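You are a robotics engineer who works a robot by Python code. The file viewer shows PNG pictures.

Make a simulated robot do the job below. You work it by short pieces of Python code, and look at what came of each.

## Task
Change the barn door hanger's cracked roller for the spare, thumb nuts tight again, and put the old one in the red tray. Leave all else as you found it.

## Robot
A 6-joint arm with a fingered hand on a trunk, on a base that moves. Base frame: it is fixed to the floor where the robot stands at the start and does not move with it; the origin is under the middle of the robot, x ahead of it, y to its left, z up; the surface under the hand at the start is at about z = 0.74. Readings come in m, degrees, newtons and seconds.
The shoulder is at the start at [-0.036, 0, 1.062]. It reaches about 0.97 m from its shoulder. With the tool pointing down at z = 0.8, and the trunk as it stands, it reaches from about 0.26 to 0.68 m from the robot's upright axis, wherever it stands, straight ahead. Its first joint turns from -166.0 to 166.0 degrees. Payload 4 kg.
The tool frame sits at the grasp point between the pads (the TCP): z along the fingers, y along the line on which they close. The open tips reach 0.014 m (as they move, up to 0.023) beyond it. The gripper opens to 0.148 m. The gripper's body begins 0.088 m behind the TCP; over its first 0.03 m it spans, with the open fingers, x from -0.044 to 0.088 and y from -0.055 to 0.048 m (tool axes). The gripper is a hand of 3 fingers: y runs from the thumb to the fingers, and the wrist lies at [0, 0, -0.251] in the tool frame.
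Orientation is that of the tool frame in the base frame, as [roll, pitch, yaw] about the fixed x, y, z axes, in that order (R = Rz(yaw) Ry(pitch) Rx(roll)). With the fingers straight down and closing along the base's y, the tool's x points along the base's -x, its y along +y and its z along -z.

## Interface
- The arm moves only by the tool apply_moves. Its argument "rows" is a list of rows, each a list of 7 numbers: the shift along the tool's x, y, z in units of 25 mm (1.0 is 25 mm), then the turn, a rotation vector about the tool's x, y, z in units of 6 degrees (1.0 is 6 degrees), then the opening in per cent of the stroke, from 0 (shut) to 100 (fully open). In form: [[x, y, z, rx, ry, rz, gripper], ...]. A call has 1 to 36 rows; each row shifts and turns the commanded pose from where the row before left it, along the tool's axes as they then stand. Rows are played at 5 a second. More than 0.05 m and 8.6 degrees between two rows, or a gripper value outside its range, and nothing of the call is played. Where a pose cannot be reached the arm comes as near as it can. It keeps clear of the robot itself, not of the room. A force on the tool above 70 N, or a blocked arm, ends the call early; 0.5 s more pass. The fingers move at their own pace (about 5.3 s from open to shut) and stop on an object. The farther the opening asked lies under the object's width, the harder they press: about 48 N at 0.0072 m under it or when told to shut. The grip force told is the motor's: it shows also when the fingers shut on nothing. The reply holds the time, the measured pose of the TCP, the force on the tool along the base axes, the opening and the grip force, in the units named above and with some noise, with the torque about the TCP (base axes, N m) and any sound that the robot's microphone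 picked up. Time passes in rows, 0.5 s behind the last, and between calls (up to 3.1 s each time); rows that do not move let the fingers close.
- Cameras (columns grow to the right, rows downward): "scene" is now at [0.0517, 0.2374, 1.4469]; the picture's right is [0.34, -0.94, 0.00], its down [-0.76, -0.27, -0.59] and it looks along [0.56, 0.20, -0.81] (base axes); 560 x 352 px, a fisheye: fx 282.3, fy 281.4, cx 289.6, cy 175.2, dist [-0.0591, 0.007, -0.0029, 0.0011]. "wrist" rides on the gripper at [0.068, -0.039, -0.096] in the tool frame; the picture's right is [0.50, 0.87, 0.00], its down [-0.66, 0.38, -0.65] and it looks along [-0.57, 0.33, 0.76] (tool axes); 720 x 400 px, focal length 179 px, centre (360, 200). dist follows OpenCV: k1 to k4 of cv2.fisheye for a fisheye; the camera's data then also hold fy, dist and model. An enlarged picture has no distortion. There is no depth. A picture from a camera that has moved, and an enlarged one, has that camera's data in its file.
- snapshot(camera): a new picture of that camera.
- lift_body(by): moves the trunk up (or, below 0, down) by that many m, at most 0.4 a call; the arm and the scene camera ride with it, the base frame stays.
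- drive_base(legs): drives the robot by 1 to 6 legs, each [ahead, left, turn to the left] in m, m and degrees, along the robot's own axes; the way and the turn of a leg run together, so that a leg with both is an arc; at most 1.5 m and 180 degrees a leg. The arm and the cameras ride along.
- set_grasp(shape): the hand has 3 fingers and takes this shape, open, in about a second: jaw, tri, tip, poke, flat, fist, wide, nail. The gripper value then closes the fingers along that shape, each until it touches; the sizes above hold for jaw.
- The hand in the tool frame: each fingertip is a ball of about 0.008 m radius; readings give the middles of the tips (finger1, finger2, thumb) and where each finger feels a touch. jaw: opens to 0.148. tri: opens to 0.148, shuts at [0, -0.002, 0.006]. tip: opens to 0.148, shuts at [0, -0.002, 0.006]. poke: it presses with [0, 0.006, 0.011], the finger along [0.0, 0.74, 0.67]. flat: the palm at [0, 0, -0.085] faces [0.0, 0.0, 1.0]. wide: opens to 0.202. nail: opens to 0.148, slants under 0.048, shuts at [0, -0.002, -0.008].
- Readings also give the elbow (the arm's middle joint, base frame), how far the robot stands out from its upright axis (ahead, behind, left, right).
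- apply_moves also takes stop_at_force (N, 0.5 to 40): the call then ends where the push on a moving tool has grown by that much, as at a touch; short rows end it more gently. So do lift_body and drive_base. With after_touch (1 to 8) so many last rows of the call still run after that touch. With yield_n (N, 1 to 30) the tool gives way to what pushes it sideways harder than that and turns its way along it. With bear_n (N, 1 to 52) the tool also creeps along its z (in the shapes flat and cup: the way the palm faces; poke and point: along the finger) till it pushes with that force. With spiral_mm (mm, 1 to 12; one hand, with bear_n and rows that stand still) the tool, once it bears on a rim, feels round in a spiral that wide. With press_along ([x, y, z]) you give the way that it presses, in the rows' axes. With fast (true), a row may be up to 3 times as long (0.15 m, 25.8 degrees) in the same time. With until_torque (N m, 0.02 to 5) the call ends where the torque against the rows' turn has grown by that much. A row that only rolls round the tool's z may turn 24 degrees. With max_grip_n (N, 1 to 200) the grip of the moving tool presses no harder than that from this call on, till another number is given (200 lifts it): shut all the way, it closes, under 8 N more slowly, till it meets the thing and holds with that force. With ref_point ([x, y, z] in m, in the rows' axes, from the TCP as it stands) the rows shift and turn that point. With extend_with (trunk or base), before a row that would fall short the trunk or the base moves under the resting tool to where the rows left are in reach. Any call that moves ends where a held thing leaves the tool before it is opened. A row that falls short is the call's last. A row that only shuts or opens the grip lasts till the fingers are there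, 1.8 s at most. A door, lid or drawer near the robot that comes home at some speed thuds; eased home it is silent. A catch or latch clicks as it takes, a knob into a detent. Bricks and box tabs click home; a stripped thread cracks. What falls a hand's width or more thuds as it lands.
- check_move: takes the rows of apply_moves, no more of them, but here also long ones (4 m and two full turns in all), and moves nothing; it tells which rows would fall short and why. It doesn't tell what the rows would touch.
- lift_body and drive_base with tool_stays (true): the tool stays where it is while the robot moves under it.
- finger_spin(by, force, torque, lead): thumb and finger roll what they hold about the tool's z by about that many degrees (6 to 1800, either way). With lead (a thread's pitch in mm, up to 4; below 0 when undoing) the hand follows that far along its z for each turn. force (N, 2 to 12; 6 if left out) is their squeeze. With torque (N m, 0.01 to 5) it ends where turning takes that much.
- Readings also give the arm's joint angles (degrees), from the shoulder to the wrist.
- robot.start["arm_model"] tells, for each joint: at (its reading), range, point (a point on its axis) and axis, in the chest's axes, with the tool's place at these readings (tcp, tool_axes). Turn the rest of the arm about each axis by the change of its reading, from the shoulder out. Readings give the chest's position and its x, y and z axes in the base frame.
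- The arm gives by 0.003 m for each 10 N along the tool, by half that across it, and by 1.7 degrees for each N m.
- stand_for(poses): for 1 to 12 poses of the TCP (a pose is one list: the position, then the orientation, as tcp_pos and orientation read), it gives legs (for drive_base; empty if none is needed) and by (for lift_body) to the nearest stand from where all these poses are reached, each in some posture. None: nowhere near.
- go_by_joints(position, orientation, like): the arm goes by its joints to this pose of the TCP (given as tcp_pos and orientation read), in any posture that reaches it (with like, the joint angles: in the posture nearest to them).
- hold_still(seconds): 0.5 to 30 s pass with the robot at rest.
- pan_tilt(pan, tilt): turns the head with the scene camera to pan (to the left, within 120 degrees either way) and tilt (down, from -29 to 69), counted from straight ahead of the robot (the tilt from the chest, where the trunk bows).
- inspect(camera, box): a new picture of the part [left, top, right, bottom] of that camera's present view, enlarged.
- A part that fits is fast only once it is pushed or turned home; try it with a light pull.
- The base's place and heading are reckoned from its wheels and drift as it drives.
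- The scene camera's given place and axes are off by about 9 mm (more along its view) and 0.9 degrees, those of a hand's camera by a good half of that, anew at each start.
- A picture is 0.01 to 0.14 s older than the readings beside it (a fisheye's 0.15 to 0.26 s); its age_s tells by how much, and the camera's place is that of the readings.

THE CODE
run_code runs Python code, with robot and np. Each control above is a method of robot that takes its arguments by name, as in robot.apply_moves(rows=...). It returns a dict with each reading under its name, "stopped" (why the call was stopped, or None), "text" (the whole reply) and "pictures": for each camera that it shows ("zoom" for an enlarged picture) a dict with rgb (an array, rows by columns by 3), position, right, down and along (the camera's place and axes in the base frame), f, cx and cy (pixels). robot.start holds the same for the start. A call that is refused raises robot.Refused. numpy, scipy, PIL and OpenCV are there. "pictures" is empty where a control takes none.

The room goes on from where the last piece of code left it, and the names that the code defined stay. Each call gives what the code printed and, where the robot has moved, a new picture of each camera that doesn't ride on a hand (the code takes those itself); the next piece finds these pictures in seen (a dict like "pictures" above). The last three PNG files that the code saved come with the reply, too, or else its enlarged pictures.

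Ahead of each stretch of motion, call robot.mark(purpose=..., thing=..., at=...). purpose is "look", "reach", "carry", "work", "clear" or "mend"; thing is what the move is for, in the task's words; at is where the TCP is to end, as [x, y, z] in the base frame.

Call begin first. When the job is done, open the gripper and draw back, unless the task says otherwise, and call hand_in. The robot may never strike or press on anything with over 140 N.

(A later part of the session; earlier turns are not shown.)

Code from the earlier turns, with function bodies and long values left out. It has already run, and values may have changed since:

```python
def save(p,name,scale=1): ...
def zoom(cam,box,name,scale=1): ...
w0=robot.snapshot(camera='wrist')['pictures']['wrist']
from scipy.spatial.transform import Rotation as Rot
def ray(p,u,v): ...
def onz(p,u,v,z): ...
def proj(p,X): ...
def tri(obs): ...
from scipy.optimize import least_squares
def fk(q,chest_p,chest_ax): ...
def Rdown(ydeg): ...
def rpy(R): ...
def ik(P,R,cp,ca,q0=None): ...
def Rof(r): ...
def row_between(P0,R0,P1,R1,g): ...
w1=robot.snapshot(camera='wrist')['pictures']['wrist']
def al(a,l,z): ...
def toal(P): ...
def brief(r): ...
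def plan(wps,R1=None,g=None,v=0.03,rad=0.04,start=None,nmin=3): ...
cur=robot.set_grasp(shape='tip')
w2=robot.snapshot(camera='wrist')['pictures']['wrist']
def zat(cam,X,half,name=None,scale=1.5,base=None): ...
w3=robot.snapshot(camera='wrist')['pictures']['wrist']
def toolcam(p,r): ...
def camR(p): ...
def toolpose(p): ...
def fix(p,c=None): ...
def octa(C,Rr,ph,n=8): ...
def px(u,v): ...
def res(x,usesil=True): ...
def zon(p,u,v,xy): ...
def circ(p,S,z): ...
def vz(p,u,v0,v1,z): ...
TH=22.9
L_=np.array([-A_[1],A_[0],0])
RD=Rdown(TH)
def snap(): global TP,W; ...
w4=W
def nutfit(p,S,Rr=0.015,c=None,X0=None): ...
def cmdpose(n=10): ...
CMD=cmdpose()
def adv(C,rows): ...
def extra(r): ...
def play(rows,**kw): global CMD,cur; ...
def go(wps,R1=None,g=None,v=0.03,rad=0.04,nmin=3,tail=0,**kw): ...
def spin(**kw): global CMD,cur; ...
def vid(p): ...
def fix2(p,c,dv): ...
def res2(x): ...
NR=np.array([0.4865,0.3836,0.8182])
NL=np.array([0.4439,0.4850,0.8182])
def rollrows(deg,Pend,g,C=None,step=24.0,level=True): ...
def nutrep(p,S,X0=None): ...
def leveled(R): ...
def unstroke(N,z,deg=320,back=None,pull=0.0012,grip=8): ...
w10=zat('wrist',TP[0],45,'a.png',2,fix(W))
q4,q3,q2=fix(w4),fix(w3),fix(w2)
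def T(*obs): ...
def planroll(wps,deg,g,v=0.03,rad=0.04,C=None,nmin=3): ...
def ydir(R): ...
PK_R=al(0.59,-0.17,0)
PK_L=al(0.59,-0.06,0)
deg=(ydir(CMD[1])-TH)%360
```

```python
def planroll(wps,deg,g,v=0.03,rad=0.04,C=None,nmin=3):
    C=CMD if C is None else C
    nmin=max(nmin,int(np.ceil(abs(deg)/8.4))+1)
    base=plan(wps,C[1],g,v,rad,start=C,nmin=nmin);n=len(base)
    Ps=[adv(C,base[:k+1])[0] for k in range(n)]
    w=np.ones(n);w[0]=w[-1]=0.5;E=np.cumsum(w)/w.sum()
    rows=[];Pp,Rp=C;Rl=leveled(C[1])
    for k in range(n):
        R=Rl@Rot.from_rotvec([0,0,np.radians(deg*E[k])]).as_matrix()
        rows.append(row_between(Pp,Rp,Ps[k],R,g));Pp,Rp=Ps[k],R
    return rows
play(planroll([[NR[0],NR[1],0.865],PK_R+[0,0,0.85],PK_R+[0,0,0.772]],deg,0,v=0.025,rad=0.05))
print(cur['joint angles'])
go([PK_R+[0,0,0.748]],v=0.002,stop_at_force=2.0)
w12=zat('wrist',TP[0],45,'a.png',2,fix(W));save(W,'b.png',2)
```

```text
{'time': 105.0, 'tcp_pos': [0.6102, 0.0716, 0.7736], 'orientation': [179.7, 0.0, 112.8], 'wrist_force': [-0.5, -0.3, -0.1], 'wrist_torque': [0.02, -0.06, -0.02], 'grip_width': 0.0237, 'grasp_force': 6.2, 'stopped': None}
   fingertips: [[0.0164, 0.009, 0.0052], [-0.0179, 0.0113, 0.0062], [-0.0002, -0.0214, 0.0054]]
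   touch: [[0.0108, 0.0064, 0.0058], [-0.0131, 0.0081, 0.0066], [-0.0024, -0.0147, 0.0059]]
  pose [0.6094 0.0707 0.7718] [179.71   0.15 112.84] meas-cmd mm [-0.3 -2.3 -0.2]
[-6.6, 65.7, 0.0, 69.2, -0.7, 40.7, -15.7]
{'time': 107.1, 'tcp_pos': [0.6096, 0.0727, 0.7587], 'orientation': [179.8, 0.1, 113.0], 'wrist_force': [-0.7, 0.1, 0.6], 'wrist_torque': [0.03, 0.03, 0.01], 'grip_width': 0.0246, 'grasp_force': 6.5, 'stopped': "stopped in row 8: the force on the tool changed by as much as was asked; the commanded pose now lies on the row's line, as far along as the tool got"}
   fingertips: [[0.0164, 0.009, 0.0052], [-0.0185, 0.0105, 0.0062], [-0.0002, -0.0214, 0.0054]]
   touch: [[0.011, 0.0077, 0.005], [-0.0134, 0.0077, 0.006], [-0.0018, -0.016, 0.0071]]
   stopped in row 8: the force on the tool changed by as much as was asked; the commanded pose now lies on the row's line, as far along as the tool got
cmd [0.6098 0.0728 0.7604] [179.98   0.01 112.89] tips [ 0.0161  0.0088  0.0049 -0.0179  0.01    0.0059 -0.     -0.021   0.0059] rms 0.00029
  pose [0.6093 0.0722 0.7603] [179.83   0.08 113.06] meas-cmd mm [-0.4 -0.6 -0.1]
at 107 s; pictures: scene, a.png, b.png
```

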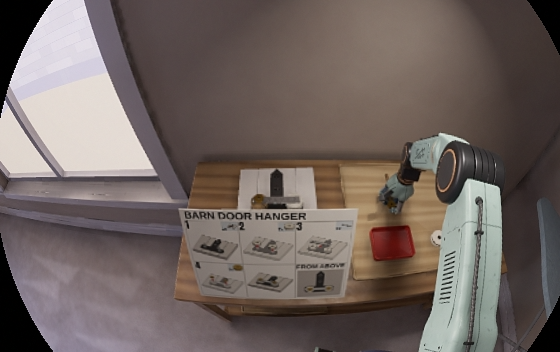

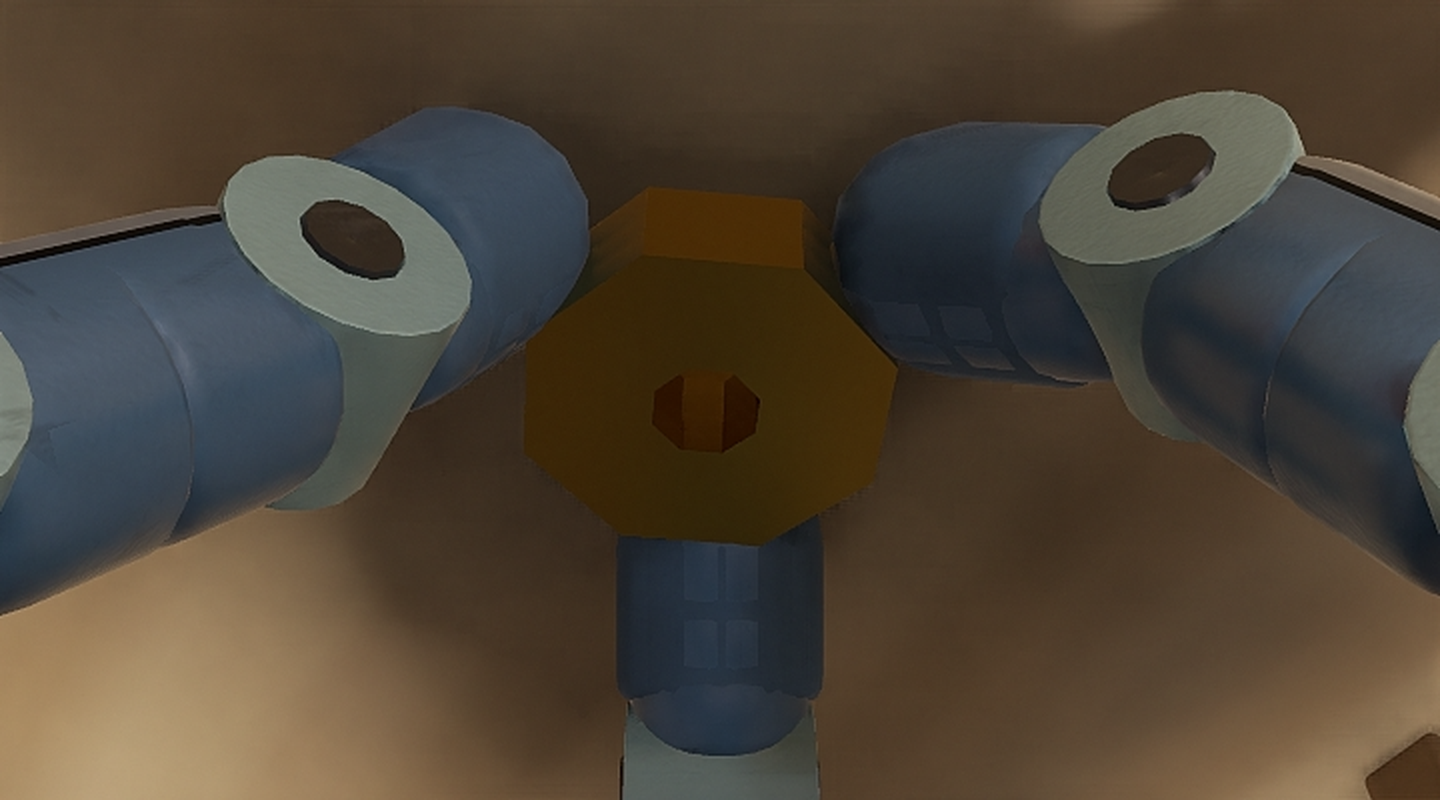

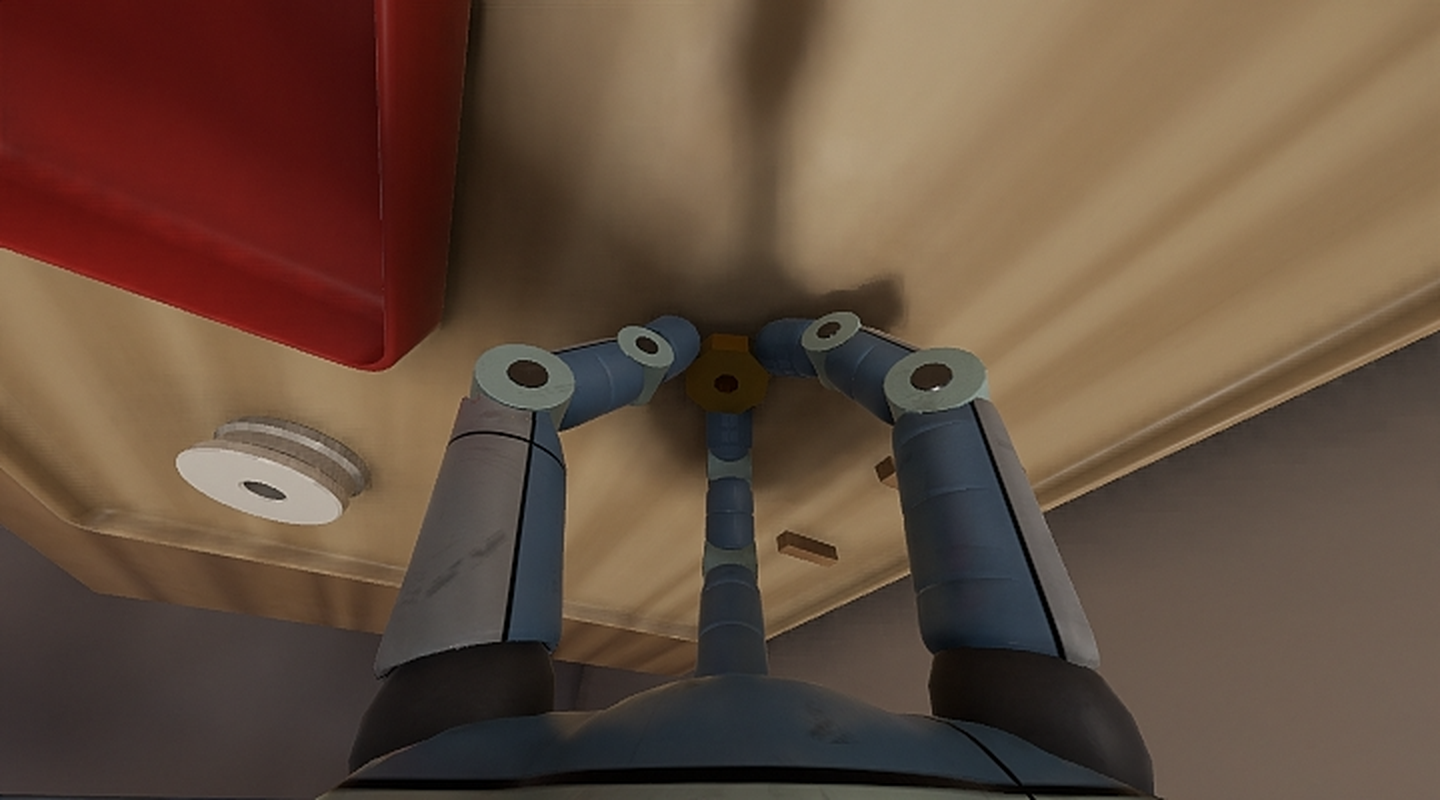

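```python
w12f=W
PNR,_=nutrep(w12,[(527,338),(643,255),(804,268),(897,366),(874,480),(761,545),(622,538),(525,451)],X0=[0,0,0.76])
w12s=zoom('wrist',[76,200,196,267],'b.png',2)
robot.mark(purpose='clear',thing='right thumb nut',at=list(CMD[0]))
play([[0,0,0,0,0,0,28]])
robot.mark(purpose='reach',thing='left thumb nut',at=[NL[0],NL[1],0.82])
play(planroll([PK_R+[0,0,0.86],[NL[0],NL[1],0.875],[NL[0],NL[1],0.838]],129,28,v=0.028,rad=0.05))
print(cur['joint angles'])
w13=zat('wrist',NL,45,'a.png',2,fix(W));w13f=W
s13=zat('scene',PNR,25,'c.png',1.5)
```

```text
nut [0.6102 0.0702 0.7593] -154.7 fit 2.4 in tool [-0.0021  0.      0.001 ]
{'time': 108.1, 'tcp_pos': [0.6096, 0.0726, 0.7587], 'orientation': [179.7, 0.1, 113.0], 'wrist_force': [0.2, 0.5, -0.4], 'wrist_torque': [-0.01, 0.02, -0.02], 'grip_width': 0.0447, 'grasp_force': 0.2, 'stopped': None}
   mean force: [0.1, 0.04, 0.25]
   fingertips: [[0.0248, 0.0141, 0.0063], [-0.0252, 0.0156, 0.0048], [-0.0004, -0.0298, 0.005]]
  pose [0.6093 0.0721 0.7602] [179.8    0.07 113.05] meas-cmd mm [-0.5 -0.7 -0.1]
{'time': 112.5, 'tcp_pos': [0.4447, 0.4836, 0.8376], 'orientation': [179.9, 0.2, -16.0], 'wrist_force': [-0.4, 0.0, 1.2], 'wrist_torque': [0.03, -0.01, 0.01], 'grip_width': 0.0427, 'grasp_force': 0.0, 'stopped': None}
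   fingertips: [[0.0248, 0.0141, 0.0063], [-0.025, 0.0149, 0.0062], [0.0, -0.0286, 0.0062]]
  pose [0.4458 0.4848 0.8374] [-179.98    0.12  -15.98] meas-cmd mm [ 1.9 -0.2 -0.6]
[-46.6, 66.2, 0.0, 57.7, -3.6, 53.3, 154.7]
at 112 s; pictures: scene, b.png, a.png, c.png
```

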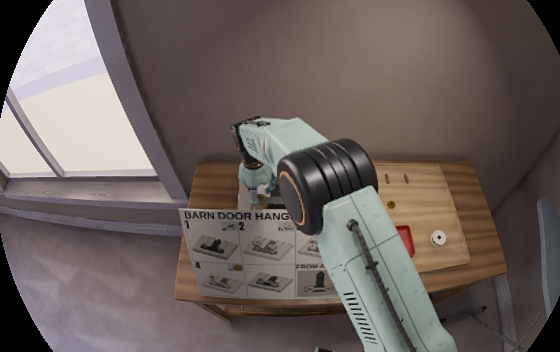

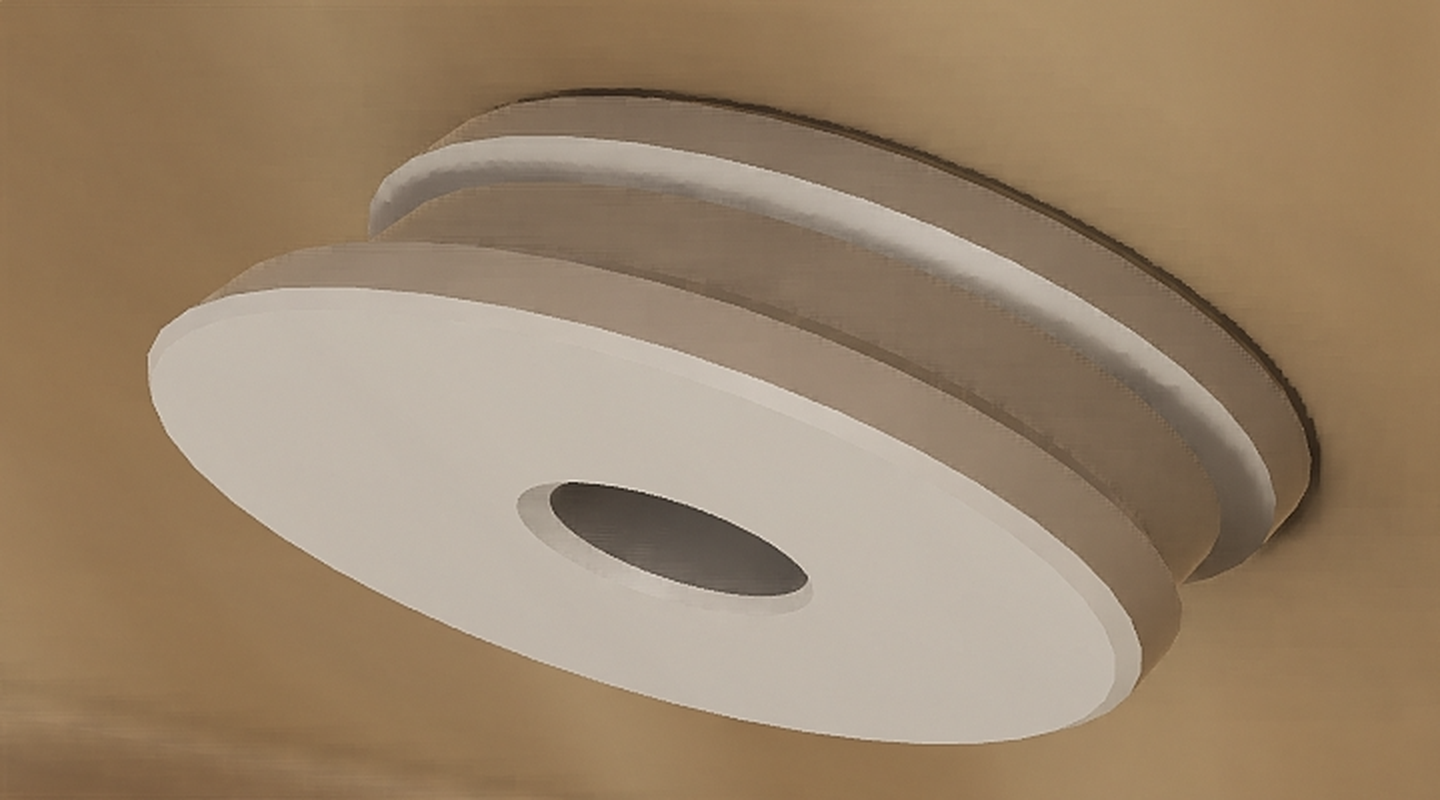

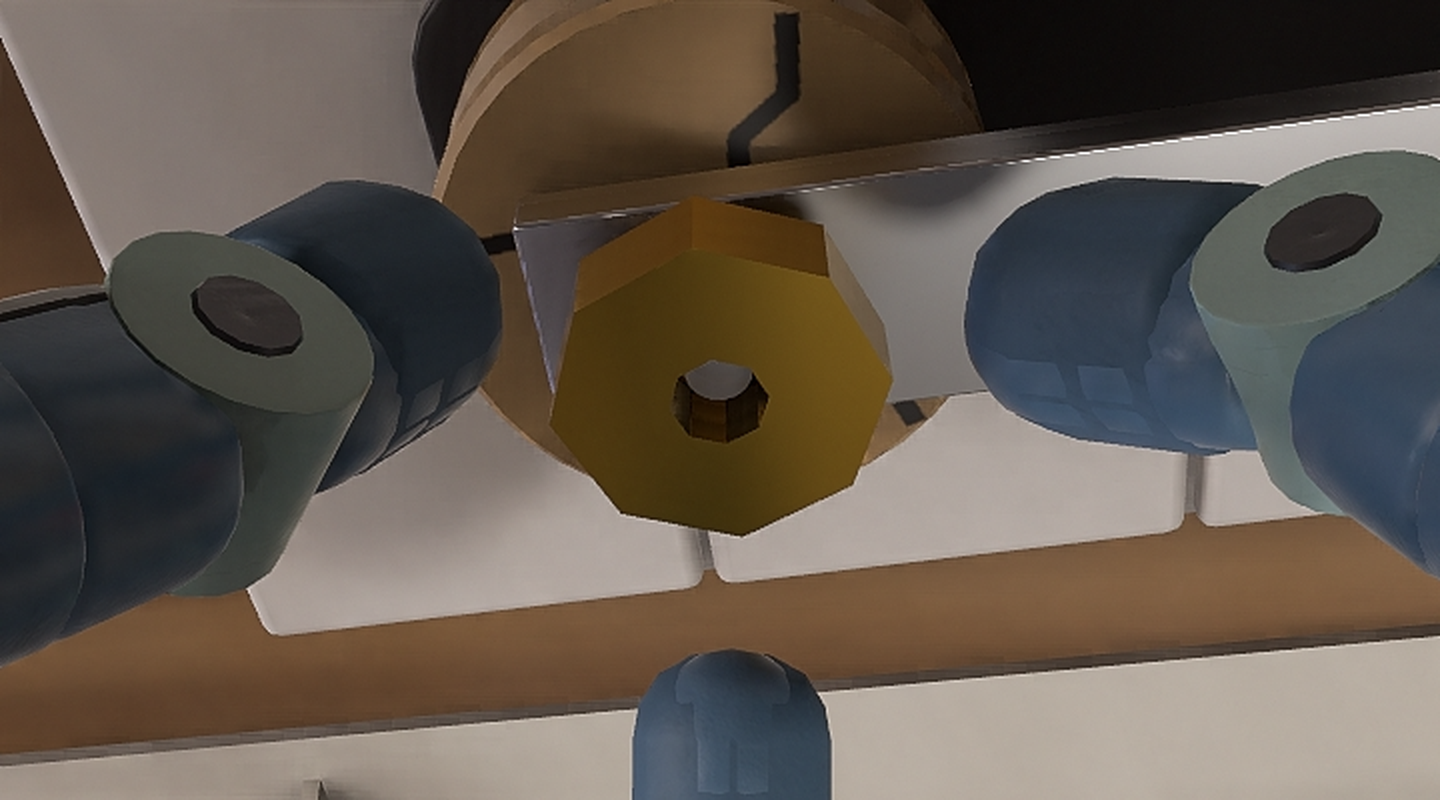

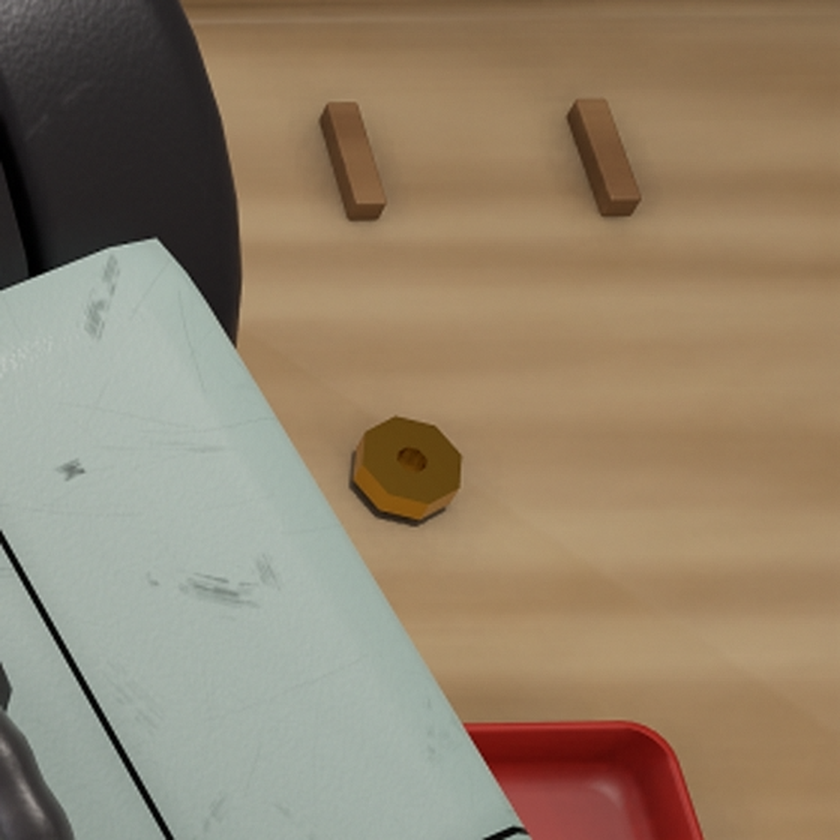

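```python
C,_=nutrep(w13,[(574,312),(693,249),(828,277),(892,378),(853,485),(743,536),(622,513),(551,424)])
NL=np.array([*((NL[:2]+C[:2])/2),0.8182]);print(NL)
go([[NL[0],NL[1],0.8198]],Rdown(-14.6-90),g=25,v=0.006)
w14=zat('wrist',NL,45,'a.png',2,fix(W))
robot.mark(purpose='work',thing='left thumb nut',at=[NL[0],NL[1],0.825])
play([[0,0,0,0,0,0,0],[0,0,0,0,0,-0.5,0],[0,0,0,0,0,-1,0]],max_grip_n=12)
w15=zat('wrist',NL,45,'b.png',2,fix(W))
```

```text
nut [0.443  0.4848 0.8171] 67.8 fit 0.6 in tool [-0.0027  0.0007  0.0204]
[0.4434 0.4849 0.8182]
{'time': 113.6, 'tcp_pos': [0.4458, 0.4861, 0.82], 'orientation': [179.9, 0.1, -14.6], 'wrist_force': [-0.6, 0.0, 0.5], 'wrist_torque': [-0.02, -0.02, 0.02], 'grip_width': 0.0358, 'grasp_force': 0.0, 'stopped': None}
   fingertips: [[0.0227, 0.0137, 0.0053], [-0.0226, 0.0131, 0.0058], [-0.0004, -0.0276, 0.0056]]
  pose [0.4454 0.4852 0.8195] [179.87   0.27 -14.68] meas-cmd mm [ 2.   0.3 -0.3]
{'time': 115.3, 'tcp_pos': [0.4446, 0.4858, 0.8192], 'orientation': [-179.9, 0.1, -5.7], 'wrist_force': [1.0, 1.1, 0.9], 'wrist_torque': [0.04, -0.01, -0.04], 'grip_width': 0.0224, 'grasp_force': 11.3, 'stopped': None}
   fingertips: [[0.0159, 0.0098, 0.0062], [-0.0194, 0.01, 0.0061], [-0.0009, -0.0186, 0.0064]]
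   touch: [[0.0121, 0.0075, 0.0049], [-0.013, 0.0092, 0.0055], [0.0014, -0.0141, 0.0056]]
  pose [0.4445 0.4851 0.8196] [-179.94    0.07   -5.72] meas-cmd mm [ 1.1  0.2 -0.2]
at 115 s; pictures: scene, a.png, b.png
```

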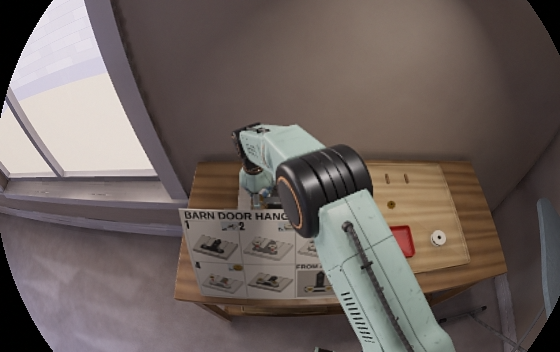

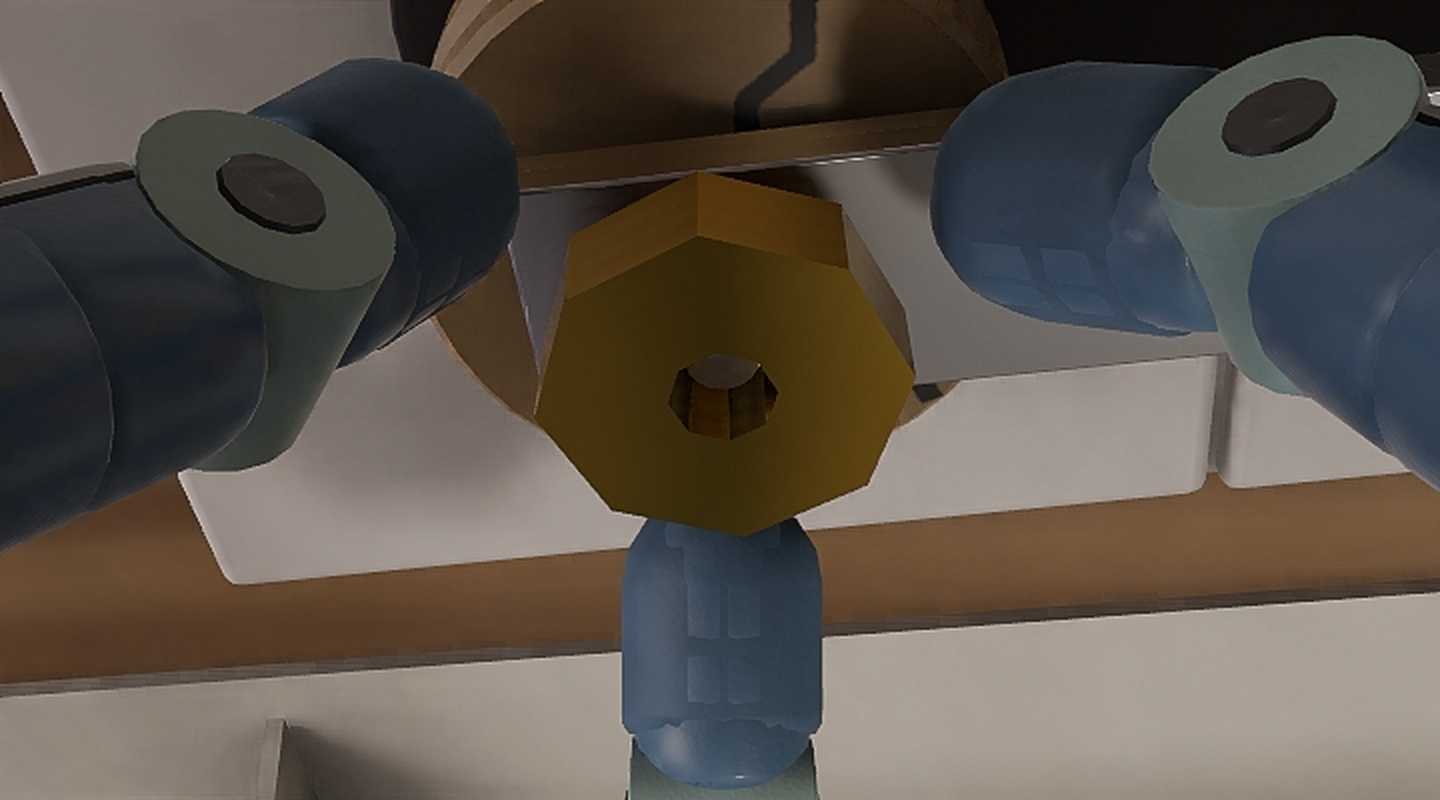

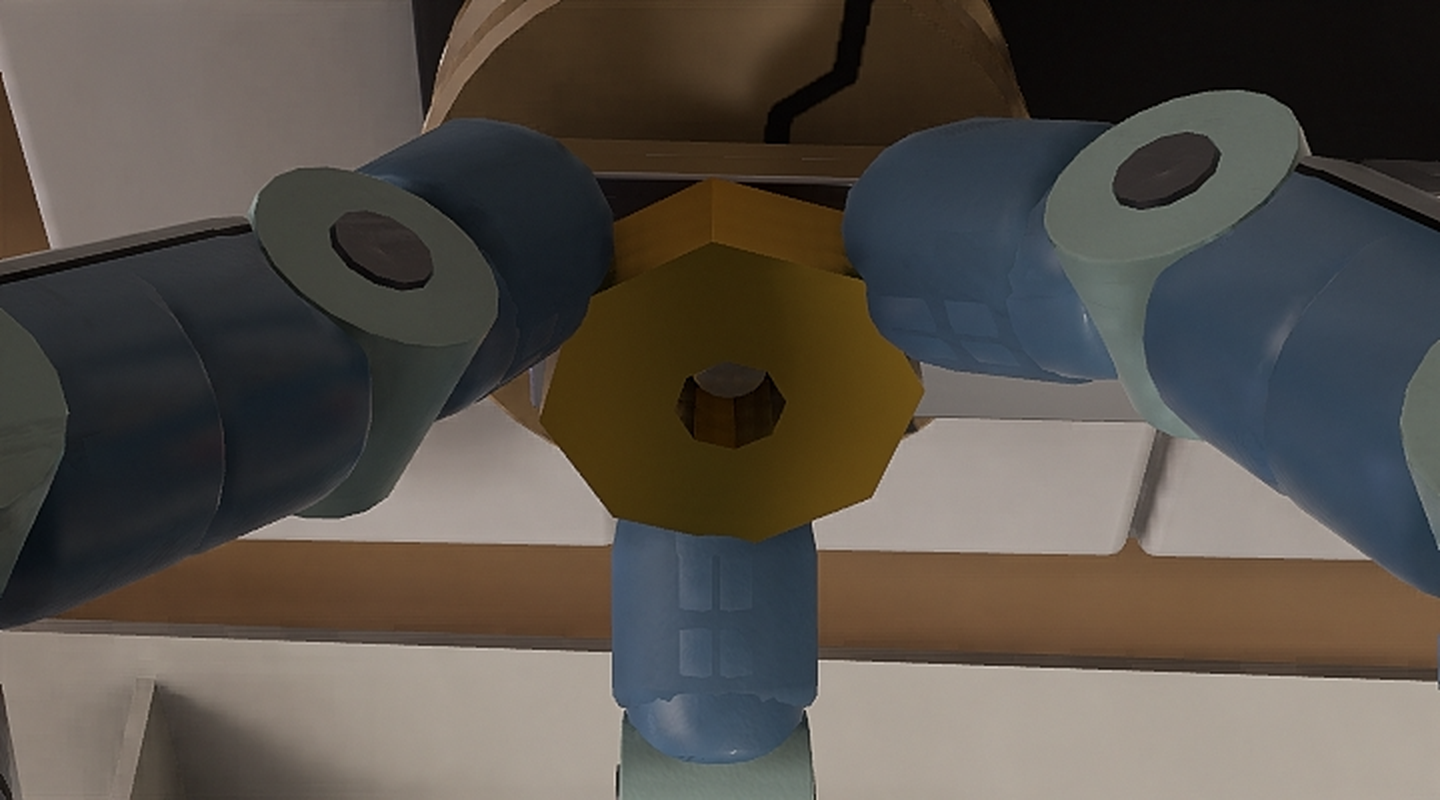

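```python
nutrep(w14,[(565,299),(698,236),(848,268),(916,376),(868,485),(746,537),(612,510),(534,414)])
nutrep(w15,[(577,300),(714,242),(863,280),(924,390),(872,497),(748,544),(614,516),(541,416)])
play(rollrows(-306,[NL[0],NL[1],0.8207],0),max_grip_n=8)
zc=0.8207
for i in range(3): zc=unstroke(NL,zc,deg=315,back=315,pull=0)
zc=unstroke(NL,zc,deg=322,back=315,pull=0.0005)
w16=zat('wrist',TP[0],45,'a.png',2,fix(W))
go([CMD[0]+[0,0,0.003]],nmin=2,tail=3)
w17=zat('wrist',TP[0],45,'b.png',2,fix(W))
```

```text
nut [0.4431 0.4846 0.8173] 67.8 fit 1.1 in tool [-0.002   0.0012  0.0022]
nut [0.4429 0.4837 0.8173] 74.7 fit 1.2 in tool [-0.0015  0.0016  0.0023]
{'time': 118.5, 'tcp_pos': [0.4452, 0.4849, 0.8211], 'orientation': [-180.0, -0.1, -59.4], 'wrist_force': [2.1, 1.5, 0.2], 'wrist_torque': [0.03, -0.02, -0.07], 'grip_width': 0.0222, 'grasp_force': 7.5, 'stopped': None}
   fingertips: [[0.0172, 0.0095, 0.0057], [-0.0181, 0.0094, 0.0056], [-0.0009, -0.0186, 0.0064]]
   touch: [[0.0126, 0.0073, 0.0069], [-0.0134, 0.009, 0.0055], [0.001, -0.0136, 0.0063]]
  pose [0.4439 0.4857 0.8208] [179.98  -0.21 -59.53] meas-cmd mm [0.5 0.8 0.1]
{'time': 127.3, 'tcp_pos': [0.4434, 0.4856, 0.8211], 'orientation': [-179.9, 0.0, -59.3], 'wrist_force': [-0.2, 0.2, -0.3], 'wrist_torque': [-0.01, 0.0, -0.05], 'grip_width': 0.0244, 'grasp_force': 6.8, 'stopped': None}
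   mean force: [-1.34, 0.71, -0.91]
   fingertips: [[0.0172, 0.0095, 0.0057], [-0.0181, 0.0094, 0.0056], [-0.0001, -0.0194, 0.006]]
   touch: [[0.012, 0.0072, 0.0064], [-0.0113, 0.0085, 0.0063], [0.0014, -0.0138, 0.0057]]
  pose [0.4429 0.4854 0.8212] [-179.94   -0.17  -59.39] meas-cmd mm [-0.5  0.5 -0.4]
35 -161.3
{'time': 136.0, 'tcp_pos': [0.4423, 0.4828, 0.8232], 'orientation': [179.8, -0.1, -59.6], 'wrist_force': [-0.8, 0.2, -0.8], 'wrist_torque': [0.03, 0.03, -0.05], 'grip_width': 0.0242, 'grasp_force': 5.7, 'stopped': None}
   mean force: [-0.42, 0.83, -0.38]
   fingertips: [[0.016, 0.0098, 0.0067], [-0.0181, 0.0094, 0.0056], [-0.0001, -0.0194, 0.006]]
   touch: [[0.0127, 0.0053, 0.0056], [-0.0123, 0.0083, 0.0057], [0.0004, -0.0151, 0.0058]]
  pose [0.443  0.4839 0.8223] [179.84  -0.1  -59.49] meas-cmd mm [-0.5 -1.1 -0.2]
35 -161.4
{'time': 145.0, 'tcp_pos': [0.4437, 0.4861, 0.8249], 'orientation': [179.9, -0.1, -59.5], 'wrist_force': [-1.6, 0.7, -1.0], 'wrist_torque': [0.0, -0.03, 0.03], 'grip_width': 0.0226, 'grasp_force': 8.2, 'stopped': None}
   mean force: [-0.79, 0.11, 0.53]
   fingertips: [[0.0183, 0.0096, 0.0067], [-0.0161, 0.0106, 0.0067], [-0.0002, -0.0195, 0.0061]]
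   touch: [[0.0137, 0.0067, 0.0058], [-0.0115, 0.0075, 0.0052], [0.0004, -0.014, 0.0069]]
  pose [0.4438 0.4857 0.8238] [179.86  -0.09 -59.53] meas-cmd mm [0.4 0.8 0.5]
35 -161.2
{'time': 154.1, 'tcp_pos': [0.4441, 0.485, 0.8272], 'orientation': [179.8, 0.1, -52.3], 'wrist_force': [0.8, 0.4, 0.0], 'wrist_torque': [0.01, 0.0, 0.03], 'grip_width': 0.0258, 'grasp_force': 5.6, 'stopped': None}
   mean force: [1.2, 0.46, 0.2]
   fingertips: [[0.0172, 0.0097, 0.005], [-0.0184, 0.0101, 0.0044], [-0.0001, -0.0197, 0.0059]]
   touch: [[0.0138, 0.0056, 0.0061], [-0.0131, 0.0093, 0.0051], [0.0018, -0.0137, 0.0066]]
  pose [0.4439 0.4852 0.8268] [179.87   0.12 -52.32] meas-cmd mm [0.4 0.3 2.1]
35 -168.8
{'time': 155.2, 'tcp_pos': [0.4429, 0.4828, 0.8292], 'orientation': [179.8, 0.0, -52.4], 'wrist_force': [0.1, 0.3, -2.0], 'wrist_torque': [0.0, 0.01, 0.01], 'grip_width': 0.0258, 'grasp_force': 5.7, 'stopped': None}
   mean force: [0.52, -0.03, -0.77]
   fingertips: [[0.0182, 0.0103, 0.0069], [-0.0188, 0.011, 0.0057], [0.0003, -0.019, 0.006]]
   touch: [[0.0132, 0.0073, 0.006], [-0.0127, 0.0093, 0.0048], [0.001, -0.0134, 0.005]]
  pose [0.4443 0.4845 0.8286] [179.91   0.15 -52.39] meas-cmd mm [ 0.9 -0.4  0.9]
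at 155 s; pictures: scene, a.png, b.png
```

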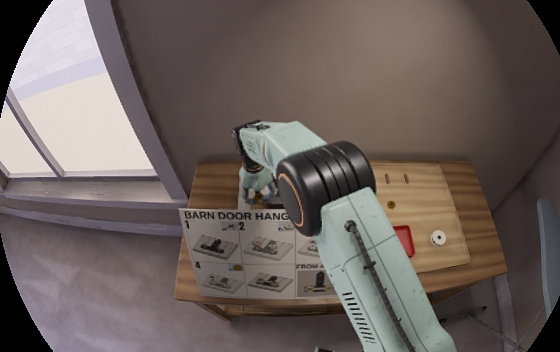

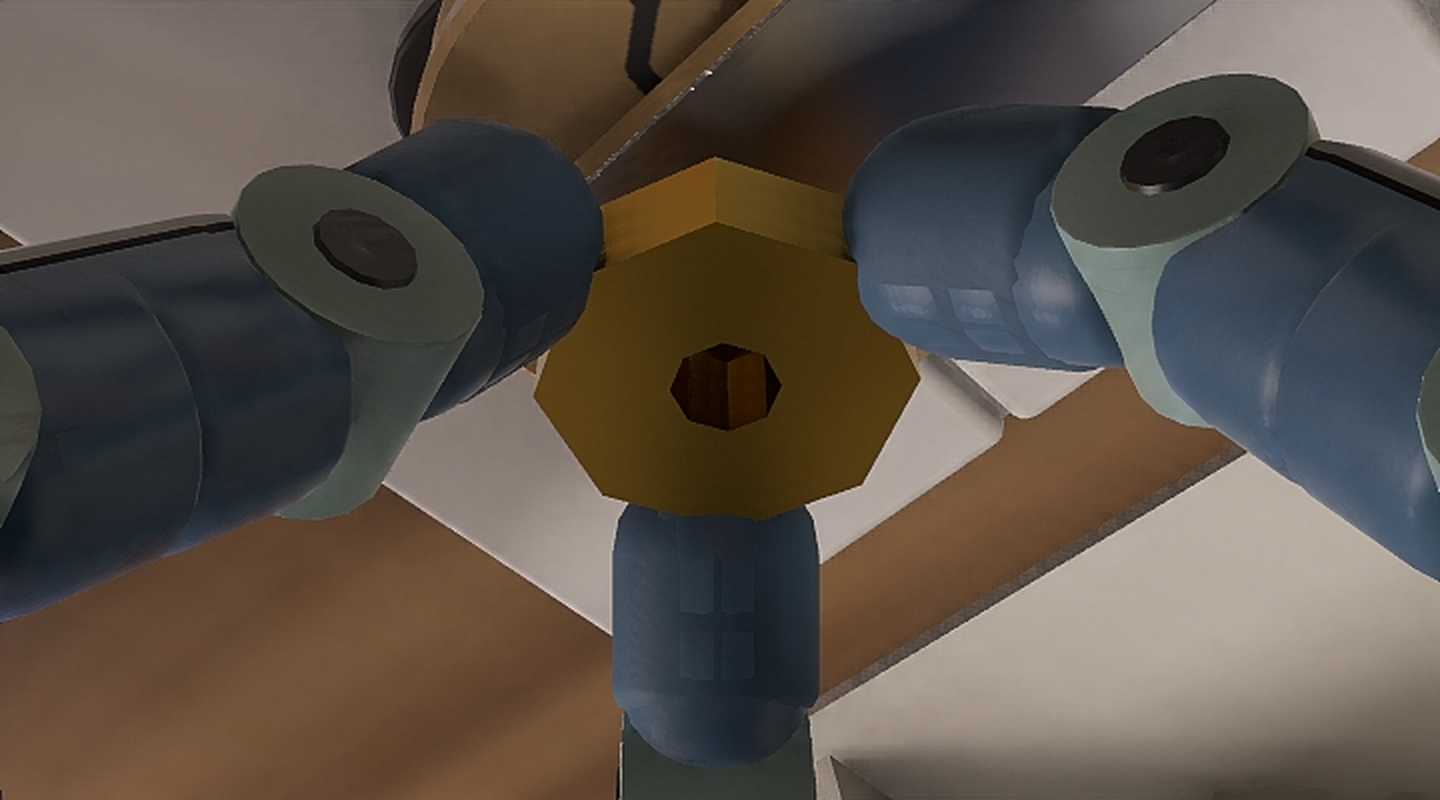

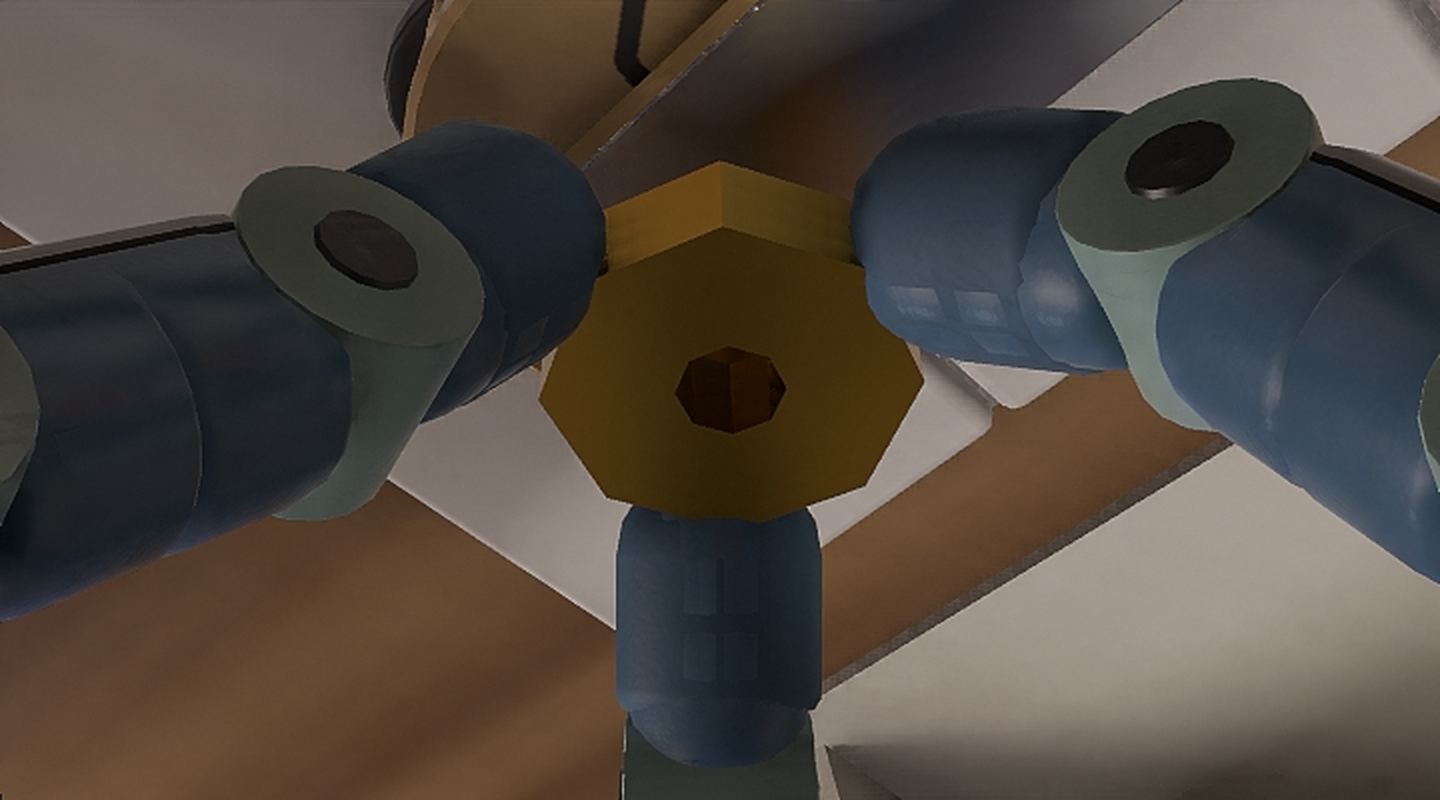

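```python
def nutfit(p,S,Rr=0.015,c=None,X0=None):
    q=fix(p,c);z0=toolpose(p)[0][2]-0.005 if X0 is None else X0[2]
    K=[k for k in range(8) if S[k] is not None]
    Q=np.array([onz(q,S[k][0]/2,S[k][1]/2,z0) for k in K]);C=Q.mean(0)
    def f(y):
        V=octa(y[:3],Rr,y[3]);return np.concatenate([proj(q,V[k])-np.array(S[k])/2 for k in K])
    s=least_squares(f,np.r_[C,np.arctan2(*(Q[0]-C)[1::-1])+K[0]*np.pi/4],x_scale='jac');return s.x[:3],round(np.degrees(s.x[3])%45,1),round(np.abs(s.fun).max(),1)
nutrep(w16,[None,(717,222),None,(921,377),(863,485),None,(602,495),(533,396)])
C,inT=nutrep(w17,[None,(723,227),None,(925,380),(865,486),None,(607,497),(538,400)])
assert C[2]>0.824
robot.mark(purpose='carry',thing='left thumb nut',at=list(PK_L+[0,0,0.76]))
go([CMD[0]+[0,0,0.008]],nmin=2,stop_at_force=4)
assert not cur['stopped']
deg=(ydir(CMD[1])-TH)%360
PNL=PNR+0.11*L_;Pt=PNL-RD@inT;Pt[2]=0;print(Pt,deg)
play(planroll([[NL[0],NL[1],0.872],Pt+[0,0,0.86],Pt+[0,0,0.769]],deg,0,v=0.025,rad=0.05))
go([Pt+[0,0,0.752]],v=0.002,stop_at_force=2.0)
w18=zat('wrist',TP[0],45,'a.png',2,fix(W))
s18=zoom('scene',[245,165,305,220],'c.png',2)
```

```text
nut [0.4431 0.485  0.8245] 25.9 fit 0.8 in tool [-0.0003  0.0007  0.0024]
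nut [0.4428 0.4842 0.8257] 25.8 fit 1.0 in tool [-0.0007  0.0014  0.0029]
{'time': 156.1, 'tcp_pos': [0.4431, 0.4851, 0.8371], 'orientation': [179.9, 0.0, -52.4], 'wrist_force': [0.1, -0.5, -0.2], 'wrist_torque': [0.01, 0.02, -0.03], 'grip_width': 0.0258, 'grasp_force': 5.9, 'stopped': None}
   fingertips: [[0.0182, 0.0103, 0.0069], [-0.0188, 0.011, 0.0057], [0.0003, -0.019, 0.006]]
   touch: [[0.0128, 0.0067, 0.0058], [-0.013, 0.0085, 0.005], [0.0007, -0.0128, 0.0051]]
cmd [0.4435 0.4848 0.8373] [179.98   0.02 -52.55] tips [ 0.0181  0.0099  0.006  -0.0179  0.0111  0.0058  0.0001 -0.0191  0.0049] rms 0.00023
  pose [0.4426 0.4846 0.837 ] [179.94   0.14 -52.44] meas-cmd mm [-0.9 -0.2 -0.3]
[0.5658 0.1717 0.    ] 194.5469598516418
{'time': 161.5, 'tcp_pos': [0.5655, 0.1702, 0.7674], 'orientation': [179.9, 0.2, 112.7], 'wrist_force': [0.5, -0.3, 0.3], 'wrist_torque': [-0.03, 0.01, 0.0], 'grip_width': 0.0264, 'grasp_force': 5.7, 'stopped': None}
   fingertips: [[0.0172, 0.0099, 0.0053], [-0.018, 0.0102, 0.0052], [0.0012, -0.0201, 0.0051]]
   touch: [[0.0127, 0.0059, 0.005], [-0.0132, 0.009, 0.0048], [0.0002, -0.0137, 0.0049]]
  pose [0.5655 0.1702 0.7673] [179.78   0.23 112.82] meas-cmd mm [-0.3 -1.5 -1.7]
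{'time': 163.3, 'tcp_pos': [0.5672, 0.1726, 0.7608], 'orientation': [179.8, 0.1, 113.0], 'wrist_force': [1.2, 0.2, 0.0], 'wrist_torque': [-0.04, -0.03, -0.01], 'grip_width': 0.0269, 'grasp_force': 6.6, 'stopped': "stopped in row 6: the force on the tool changed by as much as was asked; the commanded pose now lies on the row's line, as far along as the tool got"}
   fingertips: [[0.0172, 0.0099, 0.0053], [-0.018, 0.0102, 0.0052], [0.0012, -0.0201, 0.0051]]
   touch: [[0.0124, 0.0057, 0.0054], [-0.0129, 0.009, 0.0063], [0.0011, -0.0138, 0.0053]]
   stopped in row 6: the force on the tool changed by as much as was asked; the commanded pose now lies on the row's line, as far along as the tool got
cmd [0.5656 0.1715 0.7604] [-179.99    0.05  112.8 ] tips [ 0.017   0.01    0.0049 -0.0181  0.0101  0.005   0.     -0.02    0.005 ] rms 0.00027
  pose [0.5654 0.1709 0.7593] [179.8    0.2  112.86] meas-cmd mm [-0.2 -0.6 -1.1]
at 163 s; pictures: scene, a.png, c.png
```

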